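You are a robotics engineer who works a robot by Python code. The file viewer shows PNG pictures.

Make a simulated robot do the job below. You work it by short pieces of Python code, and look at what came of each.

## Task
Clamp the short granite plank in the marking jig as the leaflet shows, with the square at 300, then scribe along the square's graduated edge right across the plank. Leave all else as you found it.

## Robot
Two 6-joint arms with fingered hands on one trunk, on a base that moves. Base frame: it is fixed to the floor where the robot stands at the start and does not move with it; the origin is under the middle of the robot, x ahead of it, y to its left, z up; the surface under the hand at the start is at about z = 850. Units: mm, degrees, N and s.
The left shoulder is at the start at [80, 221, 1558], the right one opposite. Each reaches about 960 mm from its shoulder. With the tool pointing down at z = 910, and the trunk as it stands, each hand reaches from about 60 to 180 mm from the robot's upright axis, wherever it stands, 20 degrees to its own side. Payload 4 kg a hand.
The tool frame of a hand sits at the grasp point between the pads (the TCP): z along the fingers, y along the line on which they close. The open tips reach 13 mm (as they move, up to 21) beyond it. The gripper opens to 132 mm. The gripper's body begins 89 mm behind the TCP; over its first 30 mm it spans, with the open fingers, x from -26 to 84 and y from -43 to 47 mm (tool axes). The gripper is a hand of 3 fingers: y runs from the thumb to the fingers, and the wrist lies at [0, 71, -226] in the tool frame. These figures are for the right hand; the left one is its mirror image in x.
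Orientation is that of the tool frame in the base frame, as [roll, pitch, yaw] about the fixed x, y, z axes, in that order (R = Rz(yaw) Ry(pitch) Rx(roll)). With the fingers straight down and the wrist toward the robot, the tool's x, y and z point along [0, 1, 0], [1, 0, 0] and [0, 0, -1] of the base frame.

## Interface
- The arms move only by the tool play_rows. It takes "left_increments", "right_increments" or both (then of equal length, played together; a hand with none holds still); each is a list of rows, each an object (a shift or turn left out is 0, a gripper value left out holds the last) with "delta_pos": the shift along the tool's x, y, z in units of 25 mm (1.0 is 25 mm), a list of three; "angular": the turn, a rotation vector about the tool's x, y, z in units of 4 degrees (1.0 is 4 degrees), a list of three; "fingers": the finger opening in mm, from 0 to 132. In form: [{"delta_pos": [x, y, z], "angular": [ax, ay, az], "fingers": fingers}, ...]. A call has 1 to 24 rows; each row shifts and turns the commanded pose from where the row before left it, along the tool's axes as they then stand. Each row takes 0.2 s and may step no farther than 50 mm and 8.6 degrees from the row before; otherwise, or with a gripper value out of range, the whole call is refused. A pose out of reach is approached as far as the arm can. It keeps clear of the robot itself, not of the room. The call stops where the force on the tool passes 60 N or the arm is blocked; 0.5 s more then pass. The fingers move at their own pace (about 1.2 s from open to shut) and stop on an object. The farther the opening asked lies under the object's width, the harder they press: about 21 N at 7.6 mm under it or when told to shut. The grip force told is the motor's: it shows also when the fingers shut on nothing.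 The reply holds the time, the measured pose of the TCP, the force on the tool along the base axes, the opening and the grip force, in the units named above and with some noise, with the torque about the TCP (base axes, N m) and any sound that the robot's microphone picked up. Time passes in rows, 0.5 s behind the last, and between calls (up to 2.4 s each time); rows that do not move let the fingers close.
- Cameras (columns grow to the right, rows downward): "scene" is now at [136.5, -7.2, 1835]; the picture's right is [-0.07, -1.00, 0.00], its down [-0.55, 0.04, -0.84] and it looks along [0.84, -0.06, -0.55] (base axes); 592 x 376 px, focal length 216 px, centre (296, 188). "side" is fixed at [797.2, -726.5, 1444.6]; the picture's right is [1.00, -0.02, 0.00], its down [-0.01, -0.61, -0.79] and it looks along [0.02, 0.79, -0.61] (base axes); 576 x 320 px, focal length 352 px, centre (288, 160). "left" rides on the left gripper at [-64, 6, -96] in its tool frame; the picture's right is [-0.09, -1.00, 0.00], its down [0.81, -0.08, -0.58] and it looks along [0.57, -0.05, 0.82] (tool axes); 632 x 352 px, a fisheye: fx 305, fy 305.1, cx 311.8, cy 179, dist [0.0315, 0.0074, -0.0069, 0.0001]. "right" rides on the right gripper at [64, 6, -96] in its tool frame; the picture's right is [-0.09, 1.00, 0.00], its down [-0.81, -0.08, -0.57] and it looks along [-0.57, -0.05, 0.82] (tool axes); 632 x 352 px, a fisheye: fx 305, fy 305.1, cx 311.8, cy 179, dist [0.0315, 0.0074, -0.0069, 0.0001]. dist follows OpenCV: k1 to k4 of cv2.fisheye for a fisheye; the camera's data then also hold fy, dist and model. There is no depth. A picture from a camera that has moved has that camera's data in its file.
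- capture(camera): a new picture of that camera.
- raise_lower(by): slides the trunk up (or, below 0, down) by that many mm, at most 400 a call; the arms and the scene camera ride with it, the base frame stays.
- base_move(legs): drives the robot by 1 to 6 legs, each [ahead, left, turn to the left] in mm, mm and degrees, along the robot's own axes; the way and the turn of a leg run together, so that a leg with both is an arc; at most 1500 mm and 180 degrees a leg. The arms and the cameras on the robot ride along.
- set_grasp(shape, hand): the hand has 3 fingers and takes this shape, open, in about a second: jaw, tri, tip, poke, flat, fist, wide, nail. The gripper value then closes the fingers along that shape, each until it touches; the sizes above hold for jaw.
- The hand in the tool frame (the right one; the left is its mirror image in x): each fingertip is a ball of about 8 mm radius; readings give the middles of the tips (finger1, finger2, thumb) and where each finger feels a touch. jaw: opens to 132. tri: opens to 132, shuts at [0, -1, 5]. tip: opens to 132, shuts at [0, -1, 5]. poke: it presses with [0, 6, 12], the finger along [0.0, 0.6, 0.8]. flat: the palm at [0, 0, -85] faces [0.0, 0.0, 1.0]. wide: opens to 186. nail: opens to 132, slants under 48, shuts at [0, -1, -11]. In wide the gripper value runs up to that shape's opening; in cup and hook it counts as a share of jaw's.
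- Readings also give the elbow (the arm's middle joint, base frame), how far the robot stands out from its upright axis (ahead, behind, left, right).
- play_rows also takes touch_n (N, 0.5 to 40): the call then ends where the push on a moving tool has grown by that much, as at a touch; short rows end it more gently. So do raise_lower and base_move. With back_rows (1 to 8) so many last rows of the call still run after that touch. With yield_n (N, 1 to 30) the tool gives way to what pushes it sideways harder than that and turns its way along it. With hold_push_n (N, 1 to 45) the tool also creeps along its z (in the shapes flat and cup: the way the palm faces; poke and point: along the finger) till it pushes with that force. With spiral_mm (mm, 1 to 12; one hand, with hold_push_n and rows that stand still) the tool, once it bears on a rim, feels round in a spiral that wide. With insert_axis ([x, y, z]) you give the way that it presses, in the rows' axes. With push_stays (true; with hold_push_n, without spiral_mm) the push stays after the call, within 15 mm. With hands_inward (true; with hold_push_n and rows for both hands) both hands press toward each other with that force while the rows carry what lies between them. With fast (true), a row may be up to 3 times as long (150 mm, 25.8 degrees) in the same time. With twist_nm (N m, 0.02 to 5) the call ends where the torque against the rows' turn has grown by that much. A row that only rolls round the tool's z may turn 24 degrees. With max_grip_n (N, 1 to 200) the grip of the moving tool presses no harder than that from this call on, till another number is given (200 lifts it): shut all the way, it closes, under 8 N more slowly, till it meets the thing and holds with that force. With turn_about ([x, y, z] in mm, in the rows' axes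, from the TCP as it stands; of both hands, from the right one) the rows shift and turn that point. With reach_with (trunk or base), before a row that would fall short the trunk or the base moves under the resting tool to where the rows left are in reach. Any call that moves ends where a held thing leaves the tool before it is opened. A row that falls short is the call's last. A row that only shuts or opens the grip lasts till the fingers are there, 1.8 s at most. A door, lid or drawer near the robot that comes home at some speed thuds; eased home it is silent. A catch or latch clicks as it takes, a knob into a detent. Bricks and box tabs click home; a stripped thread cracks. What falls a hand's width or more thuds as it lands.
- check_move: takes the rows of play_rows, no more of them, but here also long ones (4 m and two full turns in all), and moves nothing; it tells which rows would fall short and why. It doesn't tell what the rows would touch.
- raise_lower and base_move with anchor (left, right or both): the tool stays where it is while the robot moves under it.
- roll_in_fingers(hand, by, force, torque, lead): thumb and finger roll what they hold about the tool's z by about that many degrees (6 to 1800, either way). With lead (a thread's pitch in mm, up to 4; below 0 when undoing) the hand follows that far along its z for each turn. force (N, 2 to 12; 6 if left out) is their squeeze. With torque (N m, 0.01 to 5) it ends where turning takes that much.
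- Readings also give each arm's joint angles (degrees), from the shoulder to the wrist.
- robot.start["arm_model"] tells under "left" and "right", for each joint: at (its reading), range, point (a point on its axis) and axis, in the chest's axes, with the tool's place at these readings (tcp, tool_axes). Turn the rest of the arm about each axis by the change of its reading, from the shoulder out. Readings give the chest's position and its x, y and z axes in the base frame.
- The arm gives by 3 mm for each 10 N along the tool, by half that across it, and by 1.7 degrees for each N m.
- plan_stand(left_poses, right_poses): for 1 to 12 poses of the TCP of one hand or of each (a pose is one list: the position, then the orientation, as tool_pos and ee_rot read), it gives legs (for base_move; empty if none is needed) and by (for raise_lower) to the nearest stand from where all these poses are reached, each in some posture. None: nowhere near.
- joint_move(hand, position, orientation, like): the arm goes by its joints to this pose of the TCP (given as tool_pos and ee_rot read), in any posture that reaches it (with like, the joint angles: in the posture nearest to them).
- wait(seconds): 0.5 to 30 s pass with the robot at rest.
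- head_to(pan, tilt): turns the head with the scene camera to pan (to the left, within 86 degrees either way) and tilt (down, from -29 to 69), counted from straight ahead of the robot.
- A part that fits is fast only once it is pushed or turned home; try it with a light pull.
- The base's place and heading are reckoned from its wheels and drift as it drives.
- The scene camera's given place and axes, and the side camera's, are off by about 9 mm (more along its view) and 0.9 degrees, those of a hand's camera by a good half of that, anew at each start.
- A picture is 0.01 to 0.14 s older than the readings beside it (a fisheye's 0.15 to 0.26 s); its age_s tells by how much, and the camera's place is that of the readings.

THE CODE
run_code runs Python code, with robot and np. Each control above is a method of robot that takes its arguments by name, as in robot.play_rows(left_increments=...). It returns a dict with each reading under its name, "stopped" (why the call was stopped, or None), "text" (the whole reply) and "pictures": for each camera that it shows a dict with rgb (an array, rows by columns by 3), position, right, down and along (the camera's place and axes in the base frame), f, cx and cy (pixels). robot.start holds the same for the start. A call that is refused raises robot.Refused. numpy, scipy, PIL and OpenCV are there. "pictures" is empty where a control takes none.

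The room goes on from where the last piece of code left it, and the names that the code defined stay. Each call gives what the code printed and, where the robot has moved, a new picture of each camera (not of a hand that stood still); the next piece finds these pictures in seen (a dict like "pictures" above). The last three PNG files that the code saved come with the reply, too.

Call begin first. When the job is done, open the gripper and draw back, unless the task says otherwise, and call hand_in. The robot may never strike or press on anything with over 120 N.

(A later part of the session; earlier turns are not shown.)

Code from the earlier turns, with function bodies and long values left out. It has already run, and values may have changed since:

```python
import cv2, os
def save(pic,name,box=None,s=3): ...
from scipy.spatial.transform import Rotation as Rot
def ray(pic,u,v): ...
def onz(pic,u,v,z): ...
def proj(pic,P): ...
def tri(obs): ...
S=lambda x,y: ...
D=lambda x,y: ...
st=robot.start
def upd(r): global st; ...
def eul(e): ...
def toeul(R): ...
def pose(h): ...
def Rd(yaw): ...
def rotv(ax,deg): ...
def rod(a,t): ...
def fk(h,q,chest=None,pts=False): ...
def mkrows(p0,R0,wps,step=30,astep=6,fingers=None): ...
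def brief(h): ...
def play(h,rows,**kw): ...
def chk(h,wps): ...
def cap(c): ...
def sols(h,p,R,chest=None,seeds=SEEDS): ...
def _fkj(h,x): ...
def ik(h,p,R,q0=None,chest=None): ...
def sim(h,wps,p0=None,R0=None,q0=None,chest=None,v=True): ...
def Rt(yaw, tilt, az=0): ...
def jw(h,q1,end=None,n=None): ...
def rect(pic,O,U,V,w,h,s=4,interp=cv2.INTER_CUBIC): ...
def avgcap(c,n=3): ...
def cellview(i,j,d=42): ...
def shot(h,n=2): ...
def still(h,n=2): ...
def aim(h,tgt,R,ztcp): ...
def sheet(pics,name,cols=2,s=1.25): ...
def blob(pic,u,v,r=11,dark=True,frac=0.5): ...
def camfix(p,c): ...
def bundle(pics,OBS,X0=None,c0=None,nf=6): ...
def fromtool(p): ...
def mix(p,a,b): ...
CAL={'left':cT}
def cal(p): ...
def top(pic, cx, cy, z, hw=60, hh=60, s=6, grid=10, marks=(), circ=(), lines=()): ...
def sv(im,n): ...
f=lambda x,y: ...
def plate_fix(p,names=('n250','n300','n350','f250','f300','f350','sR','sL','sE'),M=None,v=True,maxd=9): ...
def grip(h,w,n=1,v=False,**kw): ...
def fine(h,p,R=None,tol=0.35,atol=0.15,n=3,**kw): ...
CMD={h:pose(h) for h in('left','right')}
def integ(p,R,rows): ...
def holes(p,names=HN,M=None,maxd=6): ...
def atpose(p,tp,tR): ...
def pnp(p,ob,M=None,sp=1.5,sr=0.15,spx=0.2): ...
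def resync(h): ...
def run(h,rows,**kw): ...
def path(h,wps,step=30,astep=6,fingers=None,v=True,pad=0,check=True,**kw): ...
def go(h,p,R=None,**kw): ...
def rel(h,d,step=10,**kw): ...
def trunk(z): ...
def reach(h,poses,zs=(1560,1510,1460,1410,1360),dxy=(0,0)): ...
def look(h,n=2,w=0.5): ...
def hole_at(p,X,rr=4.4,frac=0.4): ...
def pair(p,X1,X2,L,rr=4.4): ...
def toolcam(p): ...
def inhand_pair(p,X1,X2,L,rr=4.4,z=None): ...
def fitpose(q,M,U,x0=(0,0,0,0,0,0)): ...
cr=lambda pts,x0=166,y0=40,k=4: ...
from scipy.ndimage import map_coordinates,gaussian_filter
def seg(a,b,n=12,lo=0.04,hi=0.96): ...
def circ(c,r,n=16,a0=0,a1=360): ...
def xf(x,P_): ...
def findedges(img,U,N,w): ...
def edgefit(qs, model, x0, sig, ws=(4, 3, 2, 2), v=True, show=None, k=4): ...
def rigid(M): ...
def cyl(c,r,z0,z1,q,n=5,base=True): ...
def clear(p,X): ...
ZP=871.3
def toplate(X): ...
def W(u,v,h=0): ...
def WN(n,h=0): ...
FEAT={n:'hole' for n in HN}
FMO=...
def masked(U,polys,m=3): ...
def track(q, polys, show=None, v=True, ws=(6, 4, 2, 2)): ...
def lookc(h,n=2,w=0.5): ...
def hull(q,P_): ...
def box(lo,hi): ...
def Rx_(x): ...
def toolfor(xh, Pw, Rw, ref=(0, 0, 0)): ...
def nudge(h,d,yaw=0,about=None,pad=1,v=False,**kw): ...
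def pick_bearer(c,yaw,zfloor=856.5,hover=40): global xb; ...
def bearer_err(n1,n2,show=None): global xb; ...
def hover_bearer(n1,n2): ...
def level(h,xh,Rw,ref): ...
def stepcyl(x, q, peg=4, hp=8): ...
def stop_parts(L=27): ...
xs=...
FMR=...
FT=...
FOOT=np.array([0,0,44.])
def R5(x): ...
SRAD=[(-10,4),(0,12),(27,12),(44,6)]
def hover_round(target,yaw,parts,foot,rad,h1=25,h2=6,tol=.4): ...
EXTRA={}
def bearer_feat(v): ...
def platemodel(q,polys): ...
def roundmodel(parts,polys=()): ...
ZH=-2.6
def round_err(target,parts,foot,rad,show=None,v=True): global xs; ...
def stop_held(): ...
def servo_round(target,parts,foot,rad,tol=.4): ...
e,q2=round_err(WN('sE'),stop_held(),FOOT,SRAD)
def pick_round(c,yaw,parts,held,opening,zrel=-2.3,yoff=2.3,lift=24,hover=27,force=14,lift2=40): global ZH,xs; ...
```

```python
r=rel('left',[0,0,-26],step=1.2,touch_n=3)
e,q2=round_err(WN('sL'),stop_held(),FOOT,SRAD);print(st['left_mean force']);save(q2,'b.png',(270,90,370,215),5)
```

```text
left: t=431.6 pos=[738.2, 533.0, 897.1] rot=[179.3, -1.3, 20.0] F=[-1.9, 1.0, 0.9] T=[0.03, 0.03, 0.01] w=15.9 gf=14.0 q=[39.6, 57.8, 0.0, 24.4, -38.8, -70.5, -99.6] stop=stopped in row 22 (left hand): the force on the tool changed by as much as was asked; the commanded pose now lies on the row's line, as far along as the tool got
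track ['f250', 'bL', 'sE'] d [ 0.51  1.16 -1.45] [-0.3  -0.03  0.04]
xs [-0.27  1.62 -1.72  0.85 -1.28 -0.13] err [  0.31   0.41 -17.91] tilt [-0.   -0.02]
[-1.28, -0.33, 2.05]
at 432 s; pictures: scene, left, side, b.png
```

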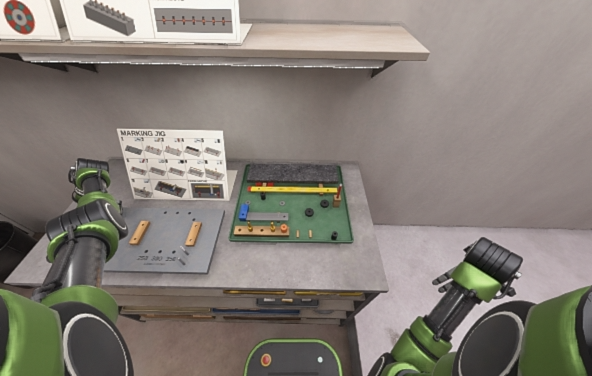

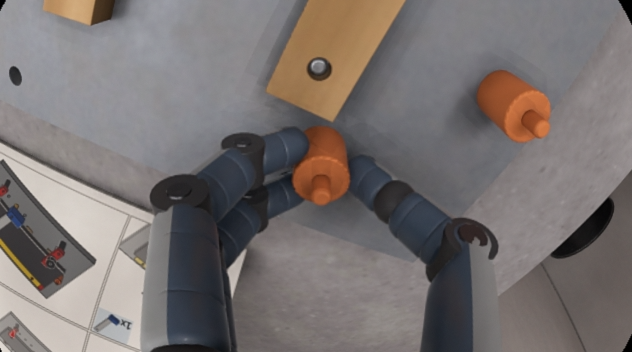

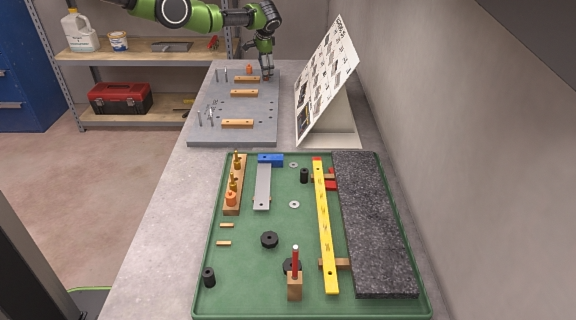

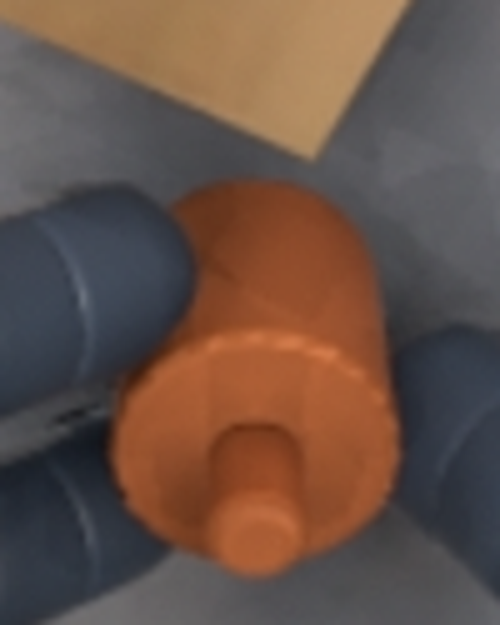

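```python
rel('left',[0,0,-2],step=.7,touch_n=4)
grip('left',42,2);rel('left',[0,0,50],v=False)
FEAT.pop('sL',None)
def bearer_feat(v):
    h=15.3
    return np.vstack([seg(W(22.7,v+15,h),W(117.3,v+15,h),6),seg(W(22.7,v-15,h),W(117.3,v-15,h),6),circ(W(40,v,h),4.5,8),circ(W(100,v,h),4.5,8)])
path('left',[([720,450,975],Rd(0)),([700,250,985],Rd(-35)),([690,20,990],Rd(-70)),([686,-130,985],Rd(-85))],v=False)
pick_round([685,-146,902.5],-88,stop_parts(),stop_held(),40,lift2=65)
path('left',[([700,40,990],Rd(-60)),([725,150,965],Rd(-10))],v=False)
reach('left',[(WN('sR',25),Rd(12)),(WN('sR',85),Rd(12))],zs=(1375,1420))
e=hover_round(WN('sR'),12,stop_held(),FOOT,SRAD)
if np.abs(e[:2]).max()<1:
    r=rel('left',[0,0,-26],step=1.2,touch_n=3)
    e,q2=round_err(WN('sR'),stop_held(),FOOT,SRAD);print(st['left_mean force']);save(q2,'c.png',(270,90,370,215),4)
```

```text
left: t=433.9 pos=[738.1, 533.0, 897.0] rot=[179.3, -1.4, 20.0] F=[-1.5, 0.0, 0.9] T=[-0.01, 0.02, 0.0] w=15.7 gf=14.2 q=[39.6, 57.8, 0.0, 24.5, -38.8, -70.5, -99.7] stop=stopped in row 3 (left hand): the force on the tool changed by as much as was asked; the commanded pose now lies on the row's line, as far along as the tool got
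fit [-3.21  1.87 25.25 -0.08 -0.27  0.03] n 65 med 0.19 sd [0.41 0.07 0.79 0.11 0.22 0.07]
world [ 682.27 -143.63  903.35]
left: t=449.2 pos=[685.8, -142.3, 899.2] rot=[-180.0, -0.1, -88.0] F=[-0.3, -0.3, -0.1] T=[0.02, 0.01, -0.02] w=39.3 gf=0.1 q=[-26.0, 8.2, 0.0, 107.8, -17.7, -79.8, -154.8] stop=None
fit [ 2.07  2.42 -2.78 -0.07 -0.81  0.05] n 65 med 0.17 sd [0.35 0.06 0.48 0.13 0.26 0.05]
left: t=452.2 pos=[685.8, -144.2, 897.7] rot=[-180.0, -0.1, -88.0] F=[-0.2, -0.4, 0.1] T=[0.01, -0.02, 0.01] w=16.3 gf=9.8 q=[-26.2, 8.3, 0.0, 107.6, -17.8, -79.7, -154.5] stop=None [[-12.1, 14.7, 5.3], [11.7, 14.5, 4.7], [0.2, -16.0, 3.0]]
left: t=455.9 pos=[685.2, -145.4, 922.2] rot=[-180.0, -0.1, -88.0] F=[-1.0, 0.5, -0.3] T=[0.02, -0.03, -0.04] w=16.4 gf=13.0 q=[-26.2, 9.7, 0.0, 110.1, -17.7, -83.5, -155.7] stop=None
fit [ 1.19  2.82 -3.09  1.16 -1.76  0.11] n 38 med 0.39 sd [0.12 0.05 0.05 0.25 0.4  0.06]
1375  [85 -104 -103] [91 -110 -109]
1420  [79 -98 -98] [87 -105 -104]
track ['n250', 'sR', 'bM', 'bR'] d [ 0.03  0.88 -0.36] [-0.42  0.01 -0.45]
xs [ 1.16  2.51 -3.09  0.23 -1.6   0.15] err [-0.21 -0.59 24.19] tilt [ 0.29 -1.23]
track ['n250', 'sR', 'bM', 'bR'] d [-0.1   1.08 -0.85] [-0.63 -0.02 -0.04]
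xs [ 1.17  2.45 -3.09  0.02 -1.55  0.15] err [0.53 0.11 4.66] tilt [ 0.24 -0.93]
track ['n250', 'sR', 'bM', 'bR'] d [ 0.14  1.14 -0.8 ] [-0.63 -0.02 -0.03]
xs [ 1.18  2.46 -3.09  0.09 -1.52  0.14] err [0.59 0.18 4.75] tilt [ 0.26 -0.86]
track ['n250', 'bM', 'bR'] d [ 0.07  1.13 -2.19] [-0.38  0.13  0.02]
xs [ 1.09  2.5  -3.09  0.31 -1.05  0.15] err [-0.12  0.52  3.89] tilt [ 0.52 -0.3 ]
track ['n250', 'bM', 'bR'] d [-0.17  0.87 -2.18] [-0.4   0.12  0.02]
xs [ 1.13  2.49 -3.09  0.35 -1.11  0.15] err [-0.97 -0.16  4.1 ] tilt [ 0.46 -0.29]
left: t=477.6 pos=[732.7, 223.0, 893.0] rot=[179.4, -1.6, 12.3] F=[-0.9, -0.1, 1.0] T=[0.01, 0.04, 0.02] w=15.8 gf=13.9 q=[13.1, 22.3, 0.0, 87.2, -40.6, -103.0, -102.2] stop=stopped in row 22 (left hand): the force on the tool changed by as much as was asked; the commanded pose now lies on the row's line, as far along as the tool got
track ['f350', 'bM', 'bR'] d [-0.1   0.26  0.19] [-0.42 -0.23 -0.03]
xs [ 1.3   2.29 -3.09  0.96 -0.91  0.06] err [  1.42   0.88 -18.9 ] tilt [0.77 0.31]
[-0.13, 0.45, 0.57]
at 478 s; pictures: scene, left, side, b.png, a.png, c.png
```

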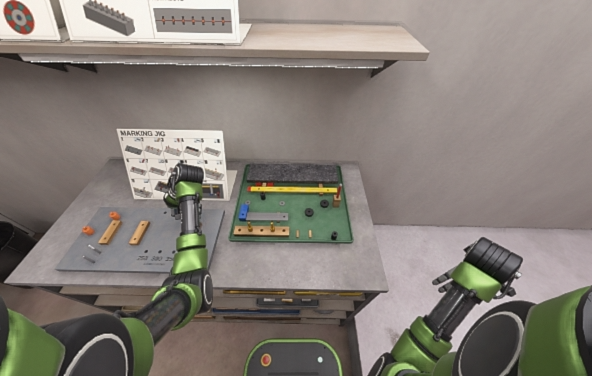

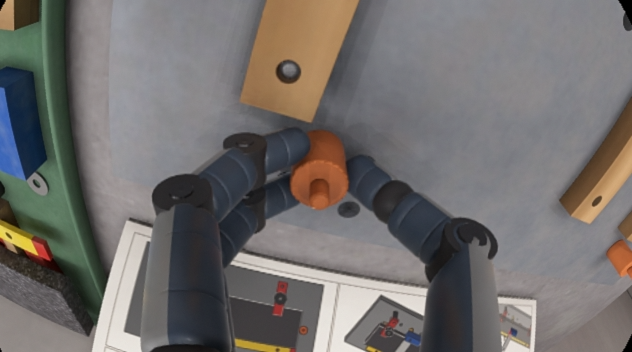

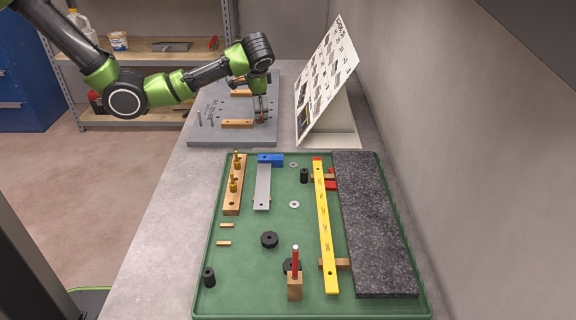

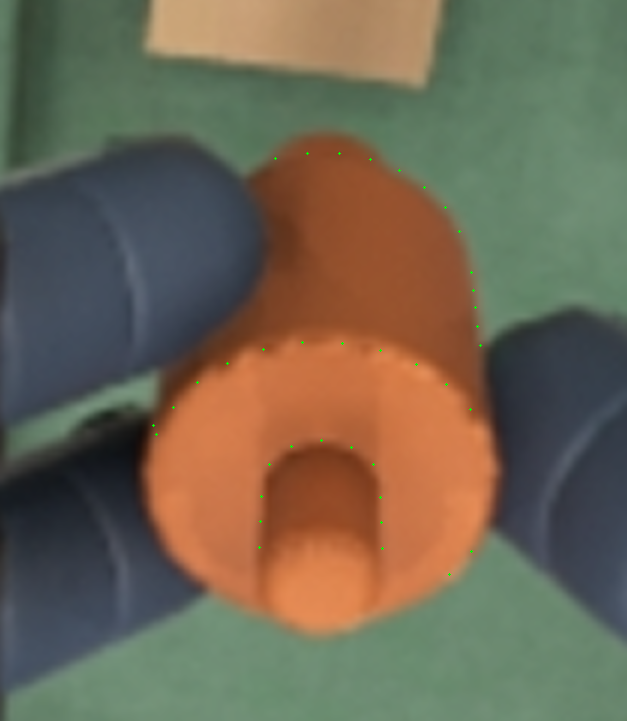

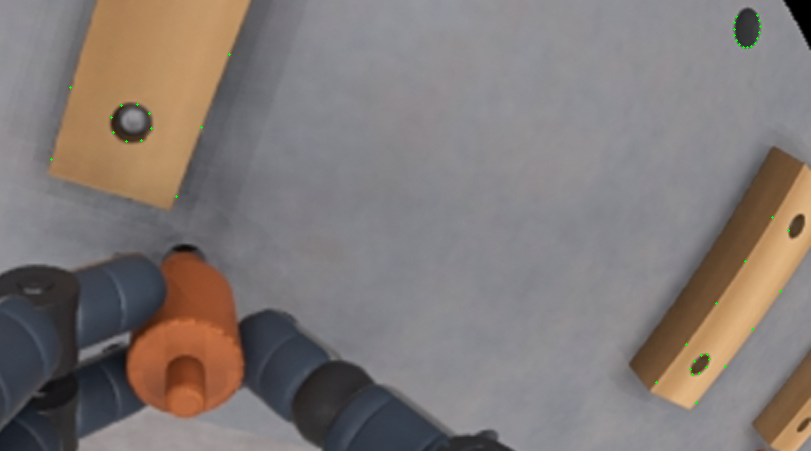

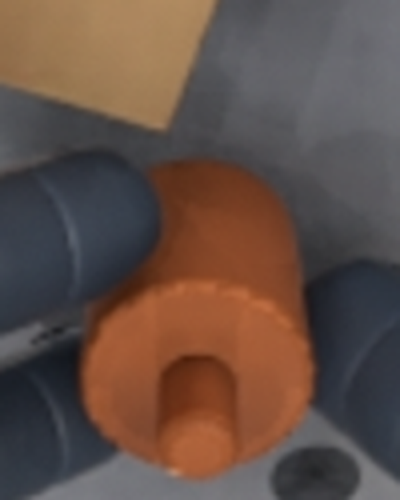

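```python
rel('left',[0,0,-2],step=.7,touch_n=4)
grip('left',42,2,max_grip_n=200);rel('left',[0,0,50],v=False)
FEAT.pop('sR',None)
path('left',[([720,150,990],Rd(-20)),([740,0,1010],Rd(-55))],v=False);grip('left',132)
def drive(legs,**kw):
    r=upd(robot.base_move(legs=legs,**kw));print('base',r['robot x, y, heading'],r['stopped'])
    upd(robot.wait(seconds=.5))
    for h in CMD:resync(h)
drive([[26,22,0]])
PK=[]
for p,R in [([900,-20,990],Rd(-20)),([930,-40,980],Rd(-75)),([900,-220,1020],Rd(-45))]:
    go('left',p,R);PK.append(lookc('left'))
sheet(PK,'a.png',2,1.25)
```

```text
left: t=478.9 pos=[732.2, 222.8, 892.9] rot=[179.5, -1.9, 12.3] F=[0.7, 2.1, 2.8] T=[0.02, 0.02, -0.02] w=15.8 gf=13.7 q=[13.0, 22.2, 0.0, 87.4, -40.7, -102.9, -102.1] stop=None
base [184.0, -162.9, 0.2] None
left: t=490.7 pos=[903.1, -20.4, 988.8] rot=[-179.8, 0.1, -19.9] F=[0.7, 0.2, 0.7] T=[-0.02, 0.02, -0.03] w=130.3 gf=0.0 q=[-13.5, 45.3, 0.0, 64.0, -40.7, -100.6, -107.4] stop=None
left: t=493.8 pos=[929.5, -38.8, 978.8] rot=[-179.8, 0.2, -74.8] F=[0.9, 0.3, -0.2] T=[-0.01, -0.06, -0.01] w=130.3 gf=0.0 q=[-11.2, 40.7, 0.0, 70.8, -17.2, -74.9, -154.9] stop=None
left: t=496.5 pos=[899.9, -219.3, 1017.6] rot=[180.0, 0.1, -44.9] F=[-0.6, -1.0, 0.3] T=[-0.05, -0.01, 0.0] w=130.3 gf=0.0 q=[-29.4, 55.1, 0.0, 50.2, -38.4, -92.0, -111.7] stop=None
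at 497 s; pictures: scene, right, left, side, a.png
```

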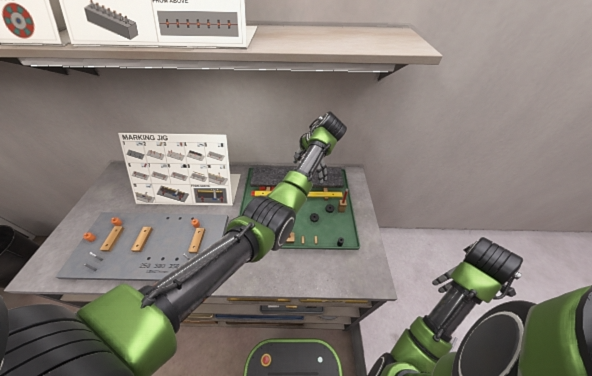

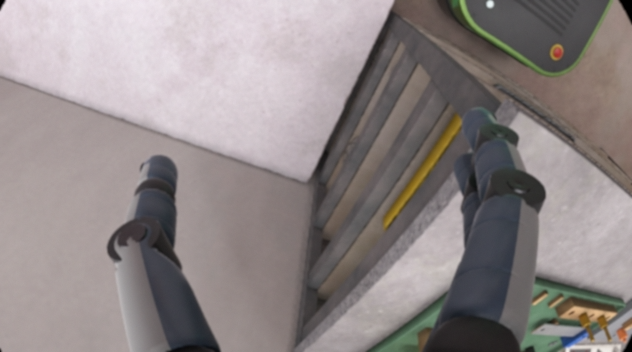

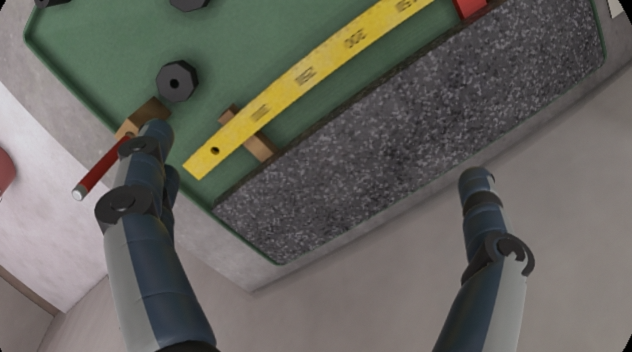

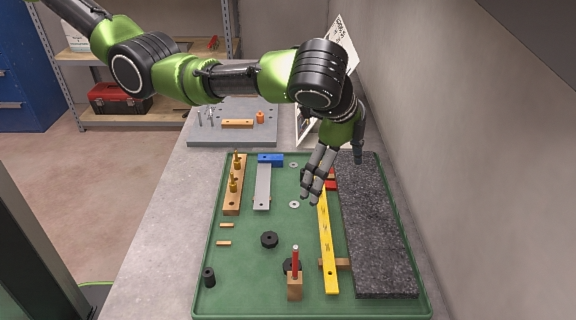

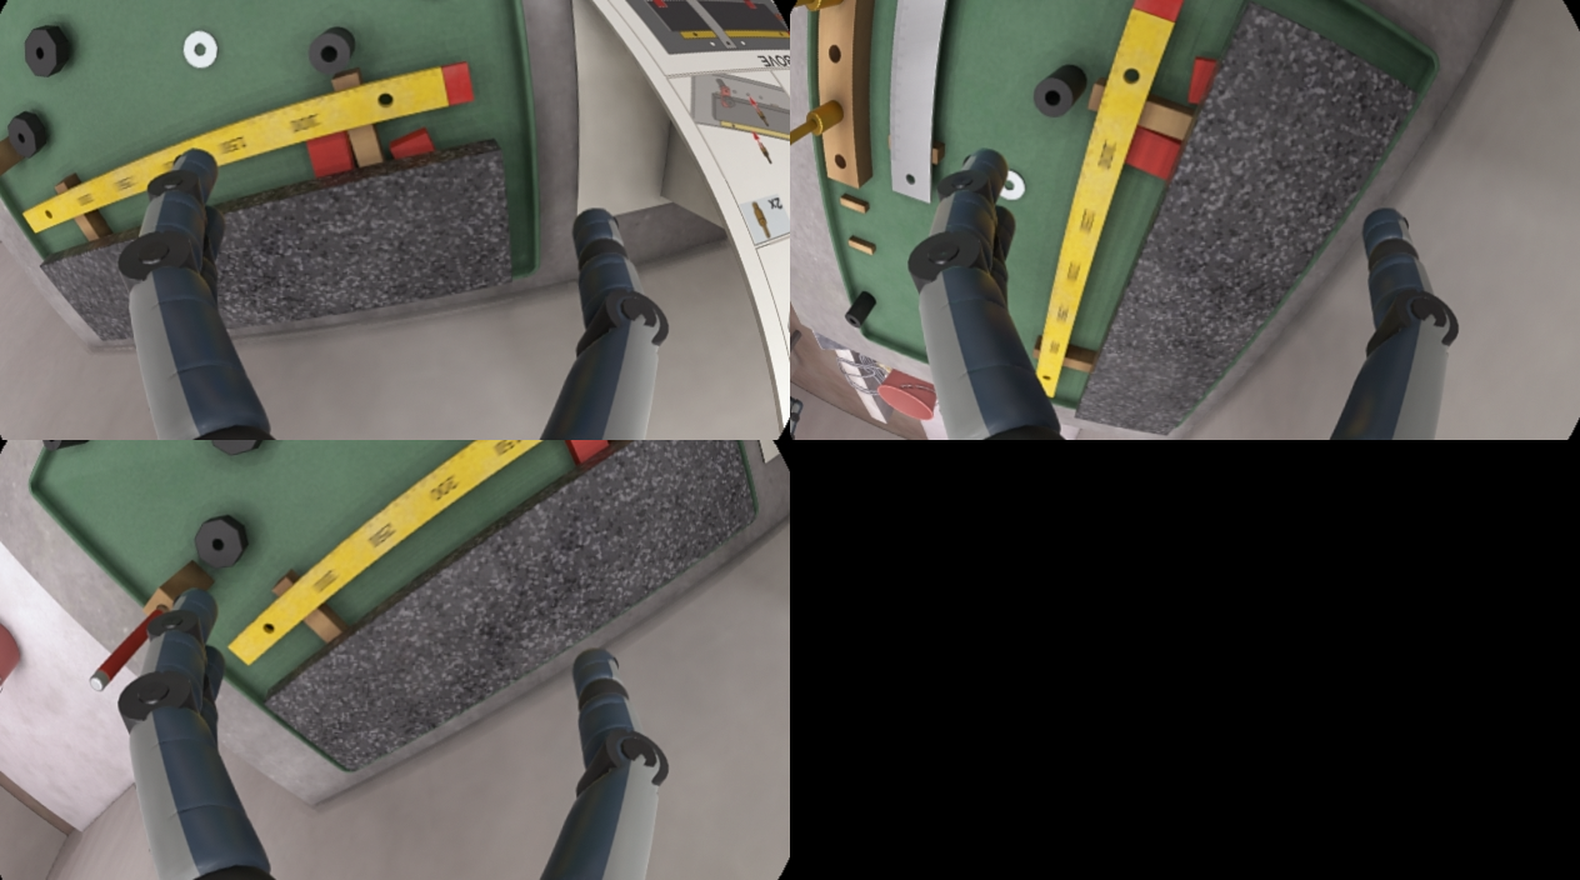

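```python
for n,d in dict(NL={0:(497,149),1:(1251,4)},FL={0:(511,279),1:(1414,92),2:(754,512)},NR={0:(44,268),1:(1080,418),2:(269,703)},FR={0:(97,340),1:(1168,434),2:(347,768)},wallR={0:(90,350),2:(313,805)},scr={2:(97,683)},ruL={0:(386,100),1:(1131,75)},ruR={0:(48,213),1:(1046,377),2:(269,628)}).items():
    if len(d)>1:print(n,tri([(PK[i],*f(*p)) for i,p in d.items()]))
best=[]
for z in np.arange(876,892,1.):
    a,b=[rect(p,[1030,0,z],[0,-1,0],[-1,0,0],80,70,2).mean(2).astype(np.float32) for p in PK[:2]]
    a-=gaussian_filter(a,8);b-=gaussian_filter(b,8)
    r=cv2.matchTemplate(a,b[10:-10,10:-10],cv2.TM_CCOEFF_NORMED);k=np.unravel_index(r.argmax(),r.shape);best.append((z,round(float(r.max()),2),int(k[0])-10,int(k[1])-10))
print(best)
sv(top(PK[1],980,-20,884,100,100,5),'a.png');sv(top(PK[2],980,-290,884,120,120,4.5),'b.png')
```

```text
NL (array([934.72,  33.67, 884.84]), [array([-0.1,  0.1]), array([-0. , -0.2])])
FL (array([1035.73,   32.66,  895.71]), [array([ 0.2, -0.3]), array([-1. , -0.4]), array([0.5, 0.9])])
NR (array([ 931.31, -381.62,  894.43]), [array([-0.3,  1.2]), array([-0.8, -1.4]), array([0.3, 0.8])])
FR (array([1036.01, -392.81,  891.81]), [array([ 2.8, -0.7]), array([-2.7,  0.3]), array([0.2, 2.6])])
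wallR (array([1092.26, -511.21,  854.48]), [array([-0.3, -0.8]), array([0.6, 0.7])])
ruL (array([890.63, -24.64, 879.13]), [array([ 0.1, -0.1]), array([0. , 0.1])])
ruR (array([ 886.5 , -334.19,  881.14]), [array([0.1, 0.9]), array([ 0.1, -0.2]), array([-0.6, -0.7])])
[(np.float64(876.0), 0.91, -10, -6), (np.float64(877.0), 0.96, -10, -6), (np.float64(878.0), 0.94, -10, -6), (np.float64(879.0), 0.96, -9, -5), (np.float64(880.0), 0.96, -8, -5), (np.float64(881.0), 0.94, -8, -4), (np.float64(882.0), 0.97, -7, -4), (np.float64(883.0), 0.95, -6, -4), (np.float64(884.0), 0.95, -6, -3), (np.float64(885.0), 0.97, -5, -3), (np.float64(886.0), 0.94, -4, -3), (np.float64(887.0), 0.96, -4, -2), (np.float64(888.0), 0.96, -3, -2), (np.float64(889.0), 0.94, -2, -1), (np.float64(890.0), 0.96, -2, -1), (np.float64(891.0), 0.95, -1, -1)]
at 497 s; pictures: a.png, b.png
```

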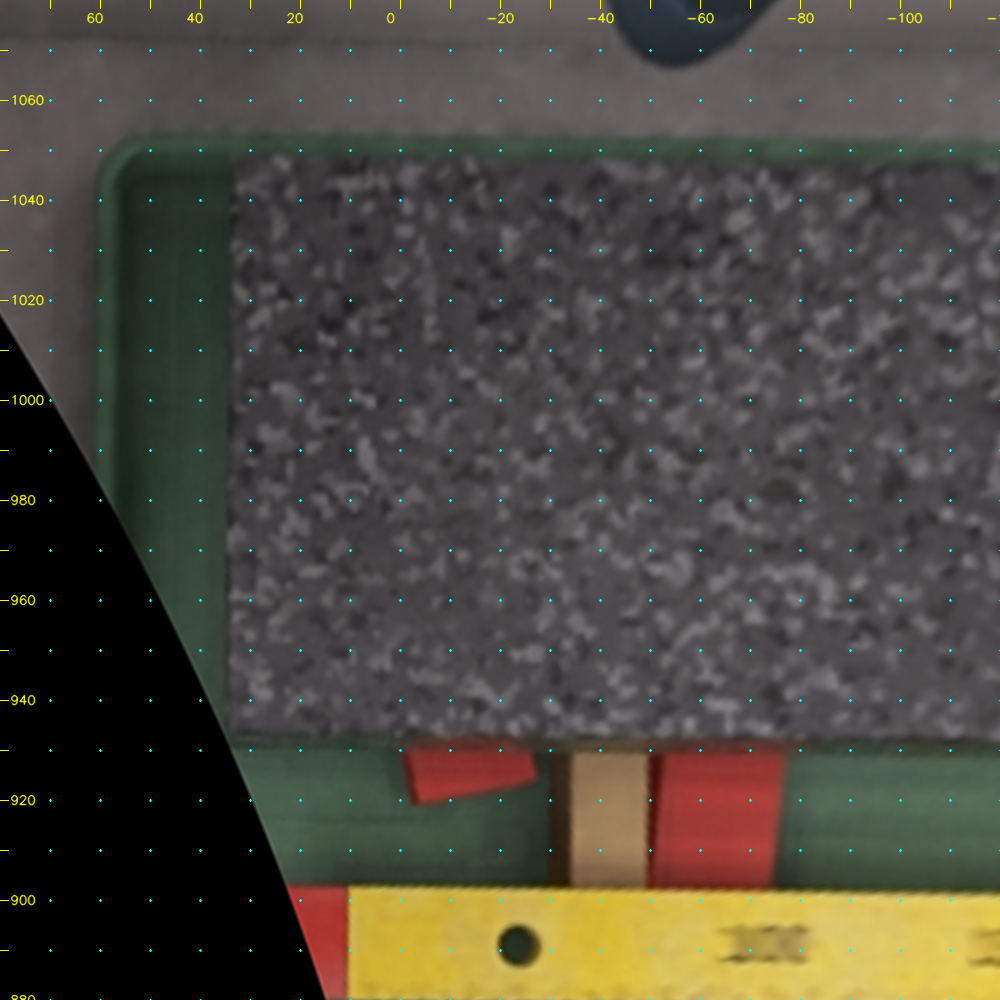

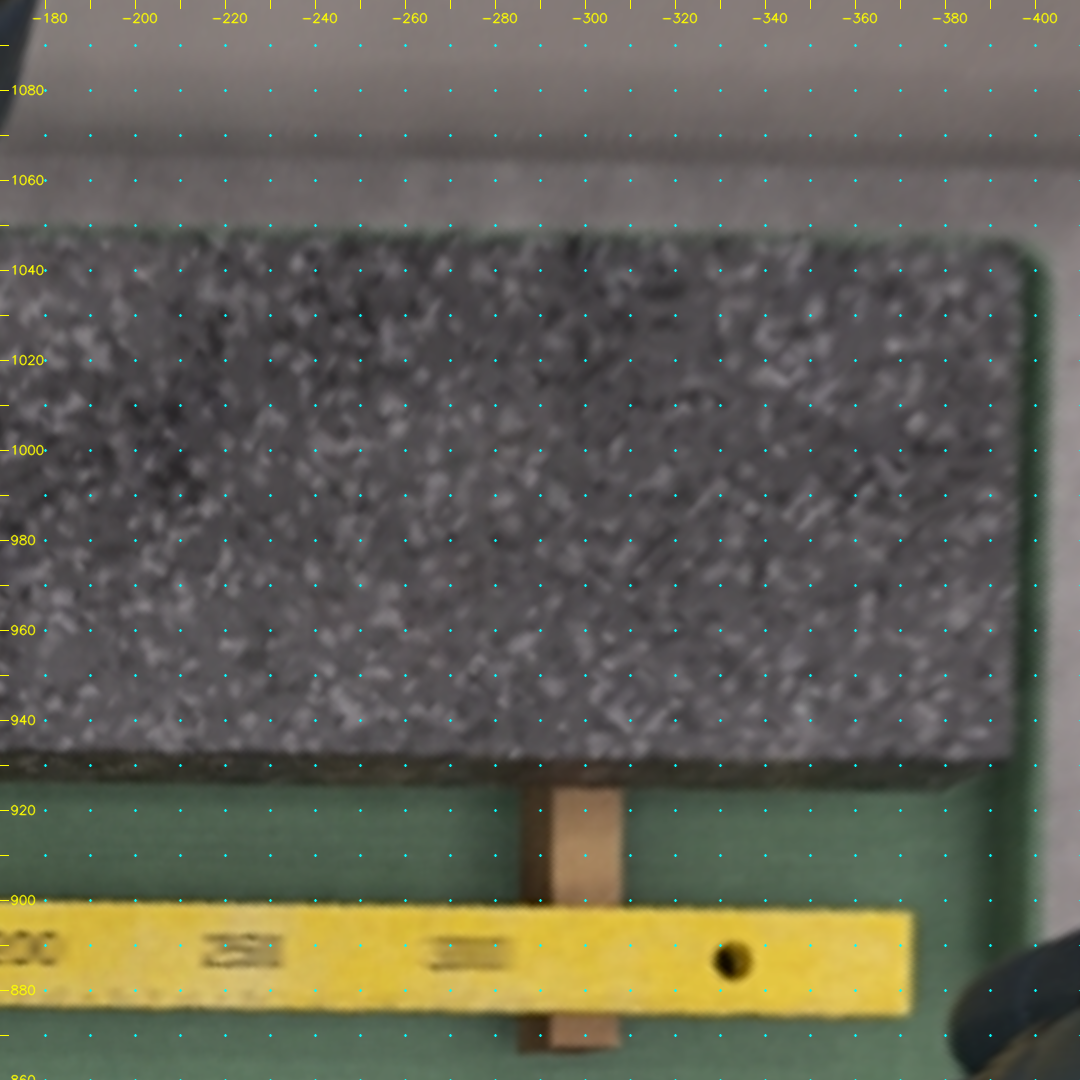

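```python
def plankm(x,q,polys=None,bottom=True):
    c=np.array([x[0],x[1],x[2]]);a=np.radians(x[3]);U=np.array([np.cos(a),np.sin(a),0]);V=np.array([-np.sin(a),np.cos(a),0]);L=x[4]/2;Wd=x[5]/2
    M=[seg(c-U*Wd-V*L,c-U*Wd+V*L,40),seg(c+U*Wd-V*L,c+U*Wd+V*L,40),seg(c-U*Wd+V*L,c+U*Wd+V*L,14),seg(c-U*Wd-V*L,c+U*Wd-V*L,14)]
    if bottom:M.append(seg(c-U*Wd-V*L-[0,0,x[6]],c-U*Wd+V*L-[0,0,x[6]],30))
    M=np.vstack(M)
    key=id(q)
    if key not in _memo:
        Uv=proj(q,M[:,:3]);_memo[key]=(Uv[:,0]>14)&(Uv[:,0]<618)&(Uv[:,1]>5)&(Uv[:,1]<346)&~masked(Uv,polys or FMO)
    return M[_memo[key]]
_memo={}
xp=edgefit(PK,plankm,[986,-177,892,-.3,420,112,16],[5,5,4,1,8,3,2],ws=(6,4,3,2),show='a.png',k=1)
cp=np.array(st['chest position'])
RL=Rd(-90+xp[3])
for h,dy,q0 in(('left',80,[0,30,0,60,-20,-70,-150]),('right',-80,[0,30,0,60,-20,-70,-150])):
    for z in(1376,1420):
        for p in([986,-177+dy,888],[986,-177+dy,1040],[680,-177+dy,1040],[668,-177+dy,900]):
            c2=cp.copy();c2[2]=z;c2[1]=-177;print(h,z,p,*ik(h,p,RL,q0,(c2,np.eye(3))))
print(st['chest position'])
```

```text
fit [ 987.22 -180.87  890.84   -0.6   429.49  113.5    19.39] n 349 med 0.48 sd [0.13 0.14 0.2  0.02 0.32 0.15 0.18]
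left 1376 [986, -97, 888] [ -12.24   53.93    0.     30.23  -10.45  -45.43 -163.64] 0.08901991393209374
left 1376 [986, -97, 1040] [ -12.23   54.4     0.     54.81   -7.9   -70.19 -168.33] 0.012993876011905311
left 1376 [680, -97, 1040] [ -22.35   14.02    0.    127.74  -14.14 -103.63 -166.36] 0.00048328053916866934
left 1376 [668, -97, 900] [ -23.11   -0.11    0.    117.85  -14.4   -80.47 -159.91] 0.013196801581698076
left 1420 [986, -97, 888] [ -12.24   53.07    0.     25.05  -11.25  -39.01 -162.33] 8.672150508507674
left 1420 [986, -97, 1040] [ -12.23   52.58    0.     50.93   -8.23  -64.54 -167.46] 0.010273358286847362
left 1420 [680, -97, 1040] [ -22.36    9.13    0.    124.98  -13.82  -96.2  -164.48] 0.08554677743212892
left 1420 [668, -97, 900] [ -23.11   -2.22    0.    112.45  -14.85  -73.21 -157.96] 0.010582145033582955
right 1376 [986, -257, 888] [ -12.32   54.04    0.     29.98  -11.54  -45.54 -161.86] 0.09217862599419839
right 1376 [986, -257, 1040] [ -12.31   54.43    0.     54.72   -8.72  -70.3  -167.05] 0.0128624521673338
right 1376 [680, -257, 1040] [ -22.47   14.02    0.    127.69  -14.95 -103.79 -165.52] 0.00048361381169162904
right 1376 [668, -257, 900] [ -23.24   -0.08    0.    117.78  -15.18  -80.74 -158.74] 0.013344108239008485
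right 1420 [986, -257, 888] [ -12.32   52.85    0.     25.49  -12.3   -39.47 -160.55] 9.004577686483703
right 1420 [986, -257, 1040] [ -12.31   52.62    0.     50.83   -9.09  -64.67 -166.09] 0.010170151024054988
right 1420 [680, -257, 1040] [ -22.48    9.14    0.    124.92  -14.61  -96.4  -163.53] 0.08545136284483697
right 1420 [668, -257, 900] [ -23.25   -2.18    0.    112.39  -15.64  -73.51 -156.69] 0.010795467111554163
[189.3, -164.2, 1375.2]
at 497 s; pictures: a.png
```

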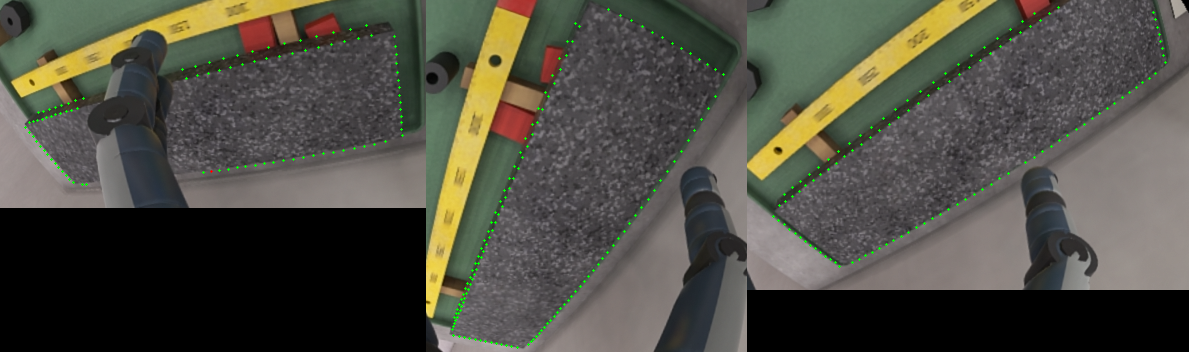

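```python
RL=Rd(-90.6)
path('left',[([940,-140,1020],Rd(-70)),([988,-104,965],RL)])
wr=[([580,-620,1060],Rd(205)),([800,-430,1085],Rd(240)),([960,-270,1050],Rd(266)),([986.5,-254,965],RL)]
sim('right',wr);print(chk('right',wr))
```

```text
left: t=499.3 pos=[987.8, -104.7, 964.2] rot=[-179.8, 0.2, -90.1] F=[0.8, 0.2, 0.3] T=[-0.01, 0.01, -0.01] w=130.3 gf=0.0 q=[-14.2, 53.6, 0.0, 44.0, -10.6, -58.6, -163.8] stop=None
[ 580. -620. 1060.] err 0.0 [  31.42   12.46    0.    135.73  -22.64 -111.68 -161.71]
[ 800. -430. 1085.] err 0.0 [   1.4    30.81    0.    109.74  -18.57 -103.55 -161.73]
[ 960. -270. 1050.] err 0.0 [ -10.71   49.45    0.     66.77   -9.73  -77.42 -166.39]
[ 986.5 -254.   965. ] err 0.1 [ -11.28   51.65    0.     48.01   -8.85  -60.64 -166.38]
every row is in reach
right fingertips at the last pose, as now bent (base frame): [[912.0, -264.0, 961.0], [913.0, -240.0, 961.0], [1062.0, -253.0, 962.0]]
at 499 s; pictures: scene, left, side
```

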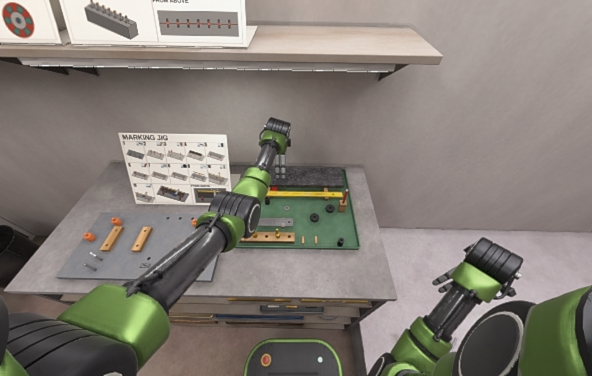

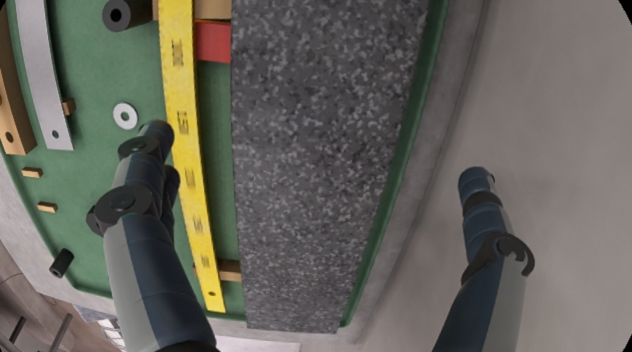

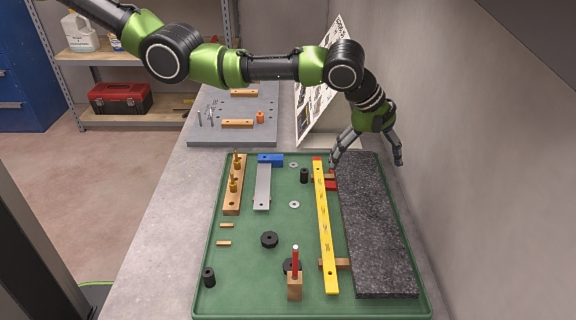

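```python
path('right',wr)
qL=lookc('left');qR=lookc('right')
def drawtips(q,hs=('left','right'),k=2):
    im=cv2.resize(q['rgb'],None,fx=k,fy=k,interpolation=cv2.INTER_CUBIC)
    for h in hs:
        p,R=(q['tp'],q['tR']) if h==q['h'] else pose(h)
        for t in st[h+'_fingertips']:
            X=p+R@np.array(t);u,v=proj(q,X);cv2.circle(im,(int((u+.5)*k),int((v+.5)*k)),int(8*305*k/np.linalg.norm(X-q['position'])),(255,0,255),1)
    return im
sv(np.vstack([drawtips(qL),drawtips(qR)]),'a.png')
sheet([top(qL,985,-120,891,70,100,4),top(qR,985,-240,891,70,100,4)],'b.png',2,1)
```

```text
right: t=506.0 pos=[986.2, -250.8, 966.2] rot=[-179.9, -0.2, -90.7] F=[-0.1, -0.2, -0.1] T=[-0.01, -0.01, 0.01] w=131.8 gf=0.0 q=[-11.5, 51.0, 0.0, 49.6, -9.3, -61.3, -166.1] stop=None
at 507 s; pictures: scene, right, side, a.png, b.png
```

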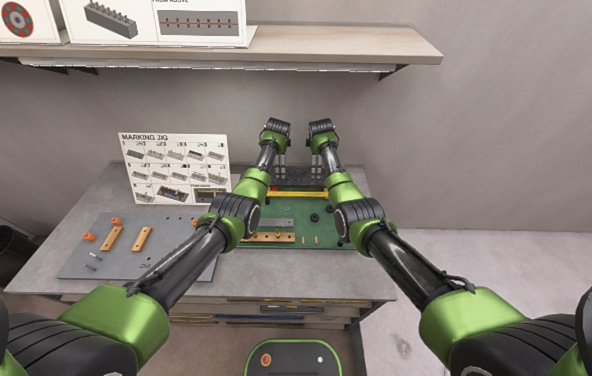

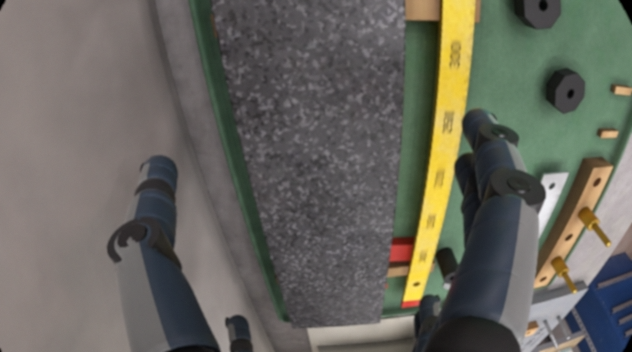

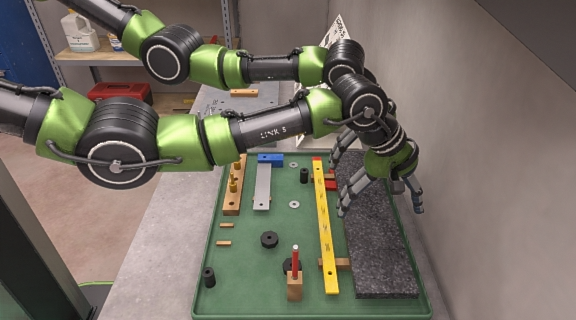

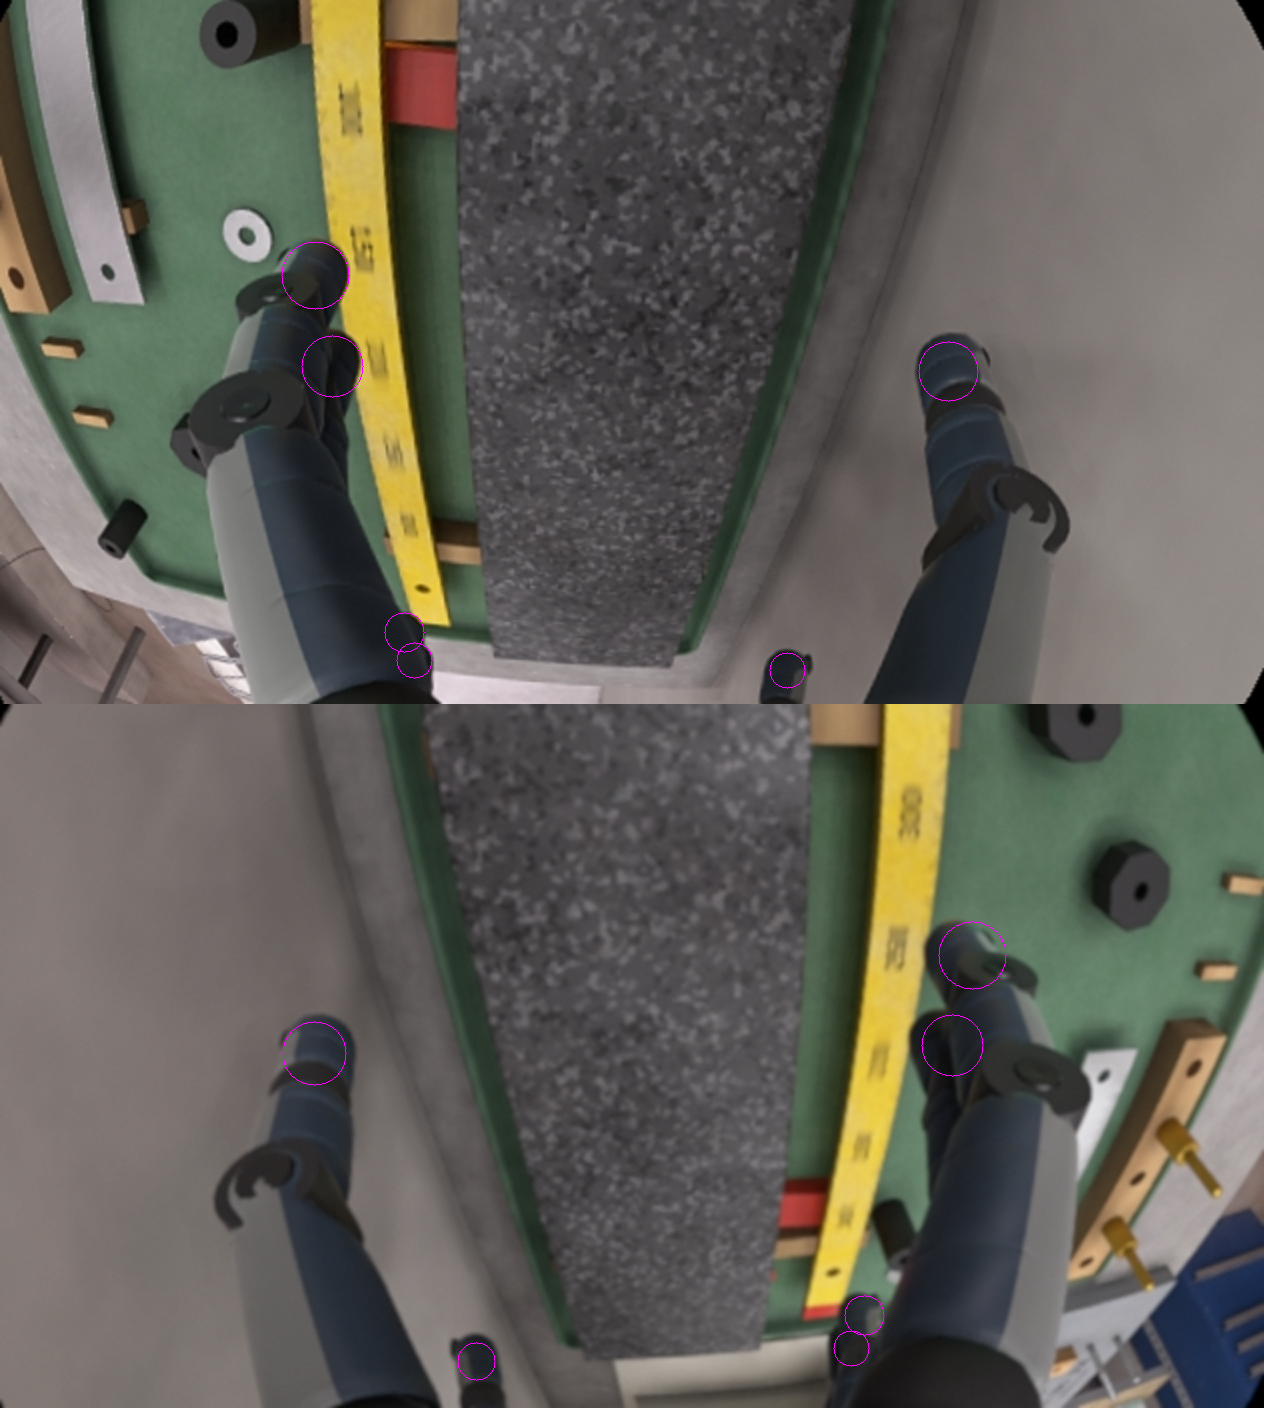

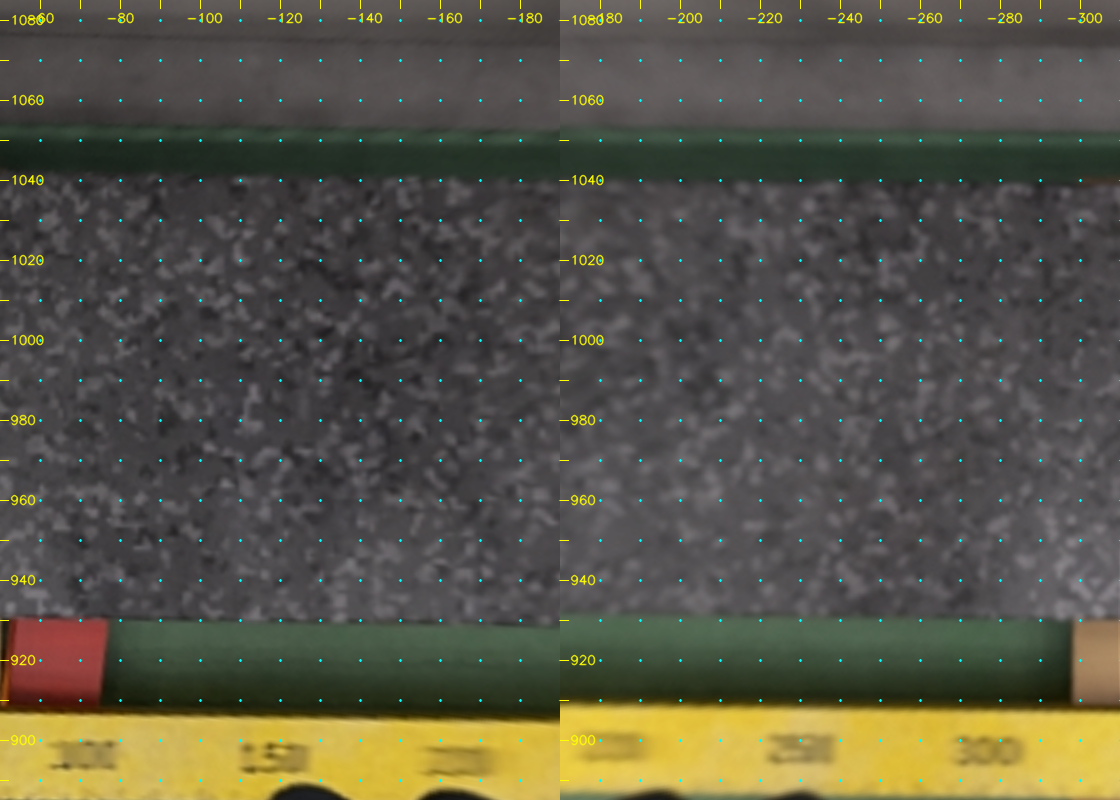

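```python
CAL['right']=np.array([-3.5,2.42,-13,-0.24,0.36,0.06])
def run2(rl,rr,**kw):
    for i in range(0,len(rl),24):
        r=upd(robot.play_rows(left_increments=rl[i:i+24],right_increments=rr[i:i+24],**kw))
        for h,ch in(('left',rl[i:i+24]),('right',rr[i:i+24])):
            p0,R0=CMD[h];pe,Re=integ(p0,R0,ch)
            if r['stopped']:
                pm,Rm=pose(h);d=pe-p0;L=np.linalg.norm(d)
                CMD[h]=(p0+d/L*np.clip((pm-p0)@d/L,0,L),R0) if L>.1 and 'changed by as much' in r['stopped'] else (pm,Rm)
            else:CMD[h]=(pe,Re)
        if r['stopped']:break
    return r
def rowsn(h,p1,R1,n):
    p0,R0=CMD[h];w=Rot.from_matrix(R0.T@R1).as_rotvec();dR=Rot.from_rotvec(w/n).as_matrix();R=R0;out=[]
    for i in range(n):
        out.append(dict(delta_pos=[float(x) for x in R.T@((np.array(p1,float)-p0)/n)/25],angular=[float(x) for x in np.degrees(w/n)/4]));R=R@dR
    return out
def both(dl,dr=None,step=10,yaw=0,pad=0,v=True,check=True,**kw):
    dr=dl if dr is None else dr;c=(CMD['left'][0]+CMD['right'][0])/2;Q=rotv([0,0,1],yaw) if yaw else np.eye(3)
    T={h:(c+Q@(CMD[h][0]-c)+np.array(d,float),Q@CMD[h][1]) for h,d in(('left',dl),('right',dr))}
    if check:
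        for h in T:
            e,_=sim(h,[T[h]],v=False);assert e<4,(h,e)
    n=max(1,int(np.ceil(max(np.linalg.norm(T[h][0]-CMD[h][0]) for h in T)/step)))
    r=run2(rowsn('left',*T['left'],n)+[{}]*pad,rowsn('right',*T['right'],n)+[{}]*pad,**kw)
    if v:print(brief('left'));print(brief('right'))
    return r
def grip2(w,n=2,**kw):
    rows=[dict(fingers=float(w))]+[{}]*(n-1);r=upd(robot.play_rows(left_increments=rows,right_increments=rows,**kw));print(brief('left'));print(brief('right'));return r
grip2(127)
both(np.array([986,-104,915])-CMD['left'][0],np.array([985,-255,915])-CMD['right'][0],pad=1)
r=both([0,0,-28],step=2,touch_n=3,pad=1)
qL=lookc('left');qR=lookc('right')
sheet([top(qL,985,-110,891,60,90,4),top(qR,985,-250,891,60,90,4)],'b.png',2,1)
```

```text
left: t=509.1 pos=[987.9, -104.5, 964.6] rot=[-179.7, 0.0, -90.5] F=[0.2, -0.1, 0.2] T=[0.01, -0.02, -0.01] w=127.3 gf=0.1 q=[-14.3, 53.2, 0.0, 45.1, -10.3, -59.1, -164.3] stop=None
right: t=509.1 pos=[986.0, -250.7, 966.2] rot=[-179.9, -0.1, -90.9] F=[0.0, -0.5, -0.6] T=[0.01, 0.0, 0.01] w=126.0 gf=0.2 q=[-11.5, 50.9, 0.0, 49.8, -9.3, -61.3, -166.1] stop=None
left: t=511.4 pos=[985.5, -104.2, 915.7] rot=[-179.7, 0.0, -90.6] F=[0.5, 0.1, -0.6] T=[0.0, 0.03, 0.05] w=127.3 gf=0.0 q=[-14.2, 53.0, 0.0, 37.2, -11.2, -51.2, -162.6] stop=None
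right: t=511.4 pos=[985.1, -252.0, 916.5] rot=[-179.8, -0.1, -90.9] F=[-0.5, -0.3, -0.3] T=[0.01, -0.02, 0.01] w=126.0 gf=0.0 q=[-11.4, 50.8, 0.0, 41.4, -10.1, -53.0, -164.5] stop=None
left: t=514.9 pos=[986.5, -104.5, 885.8] rot=[-179.7, 0.0, -90.6] F=[0.7, -0.9, 0.0] T=[0.01, 0.0, -0.02] w=127.3 gf=0.0 q=[-14.2, 56.3, 0.0, 25.8, -12.8, -43.2, -160.3] stop=None
right: t=514.9 pos=[985.9, -253.2, 888.1] rot=[-179.9, -0.1, -90.9] F=[-0.2, 0.0, -0.2] T=[0.0, 0.0, -0.01] w=126.0 gf=0.0 q=[-11.3, 51.7, 0.0, 35.1, -10.8, -47.6, -163.4] stop=None
at 516 s; pictures: scene, right, left, side, b.png
```

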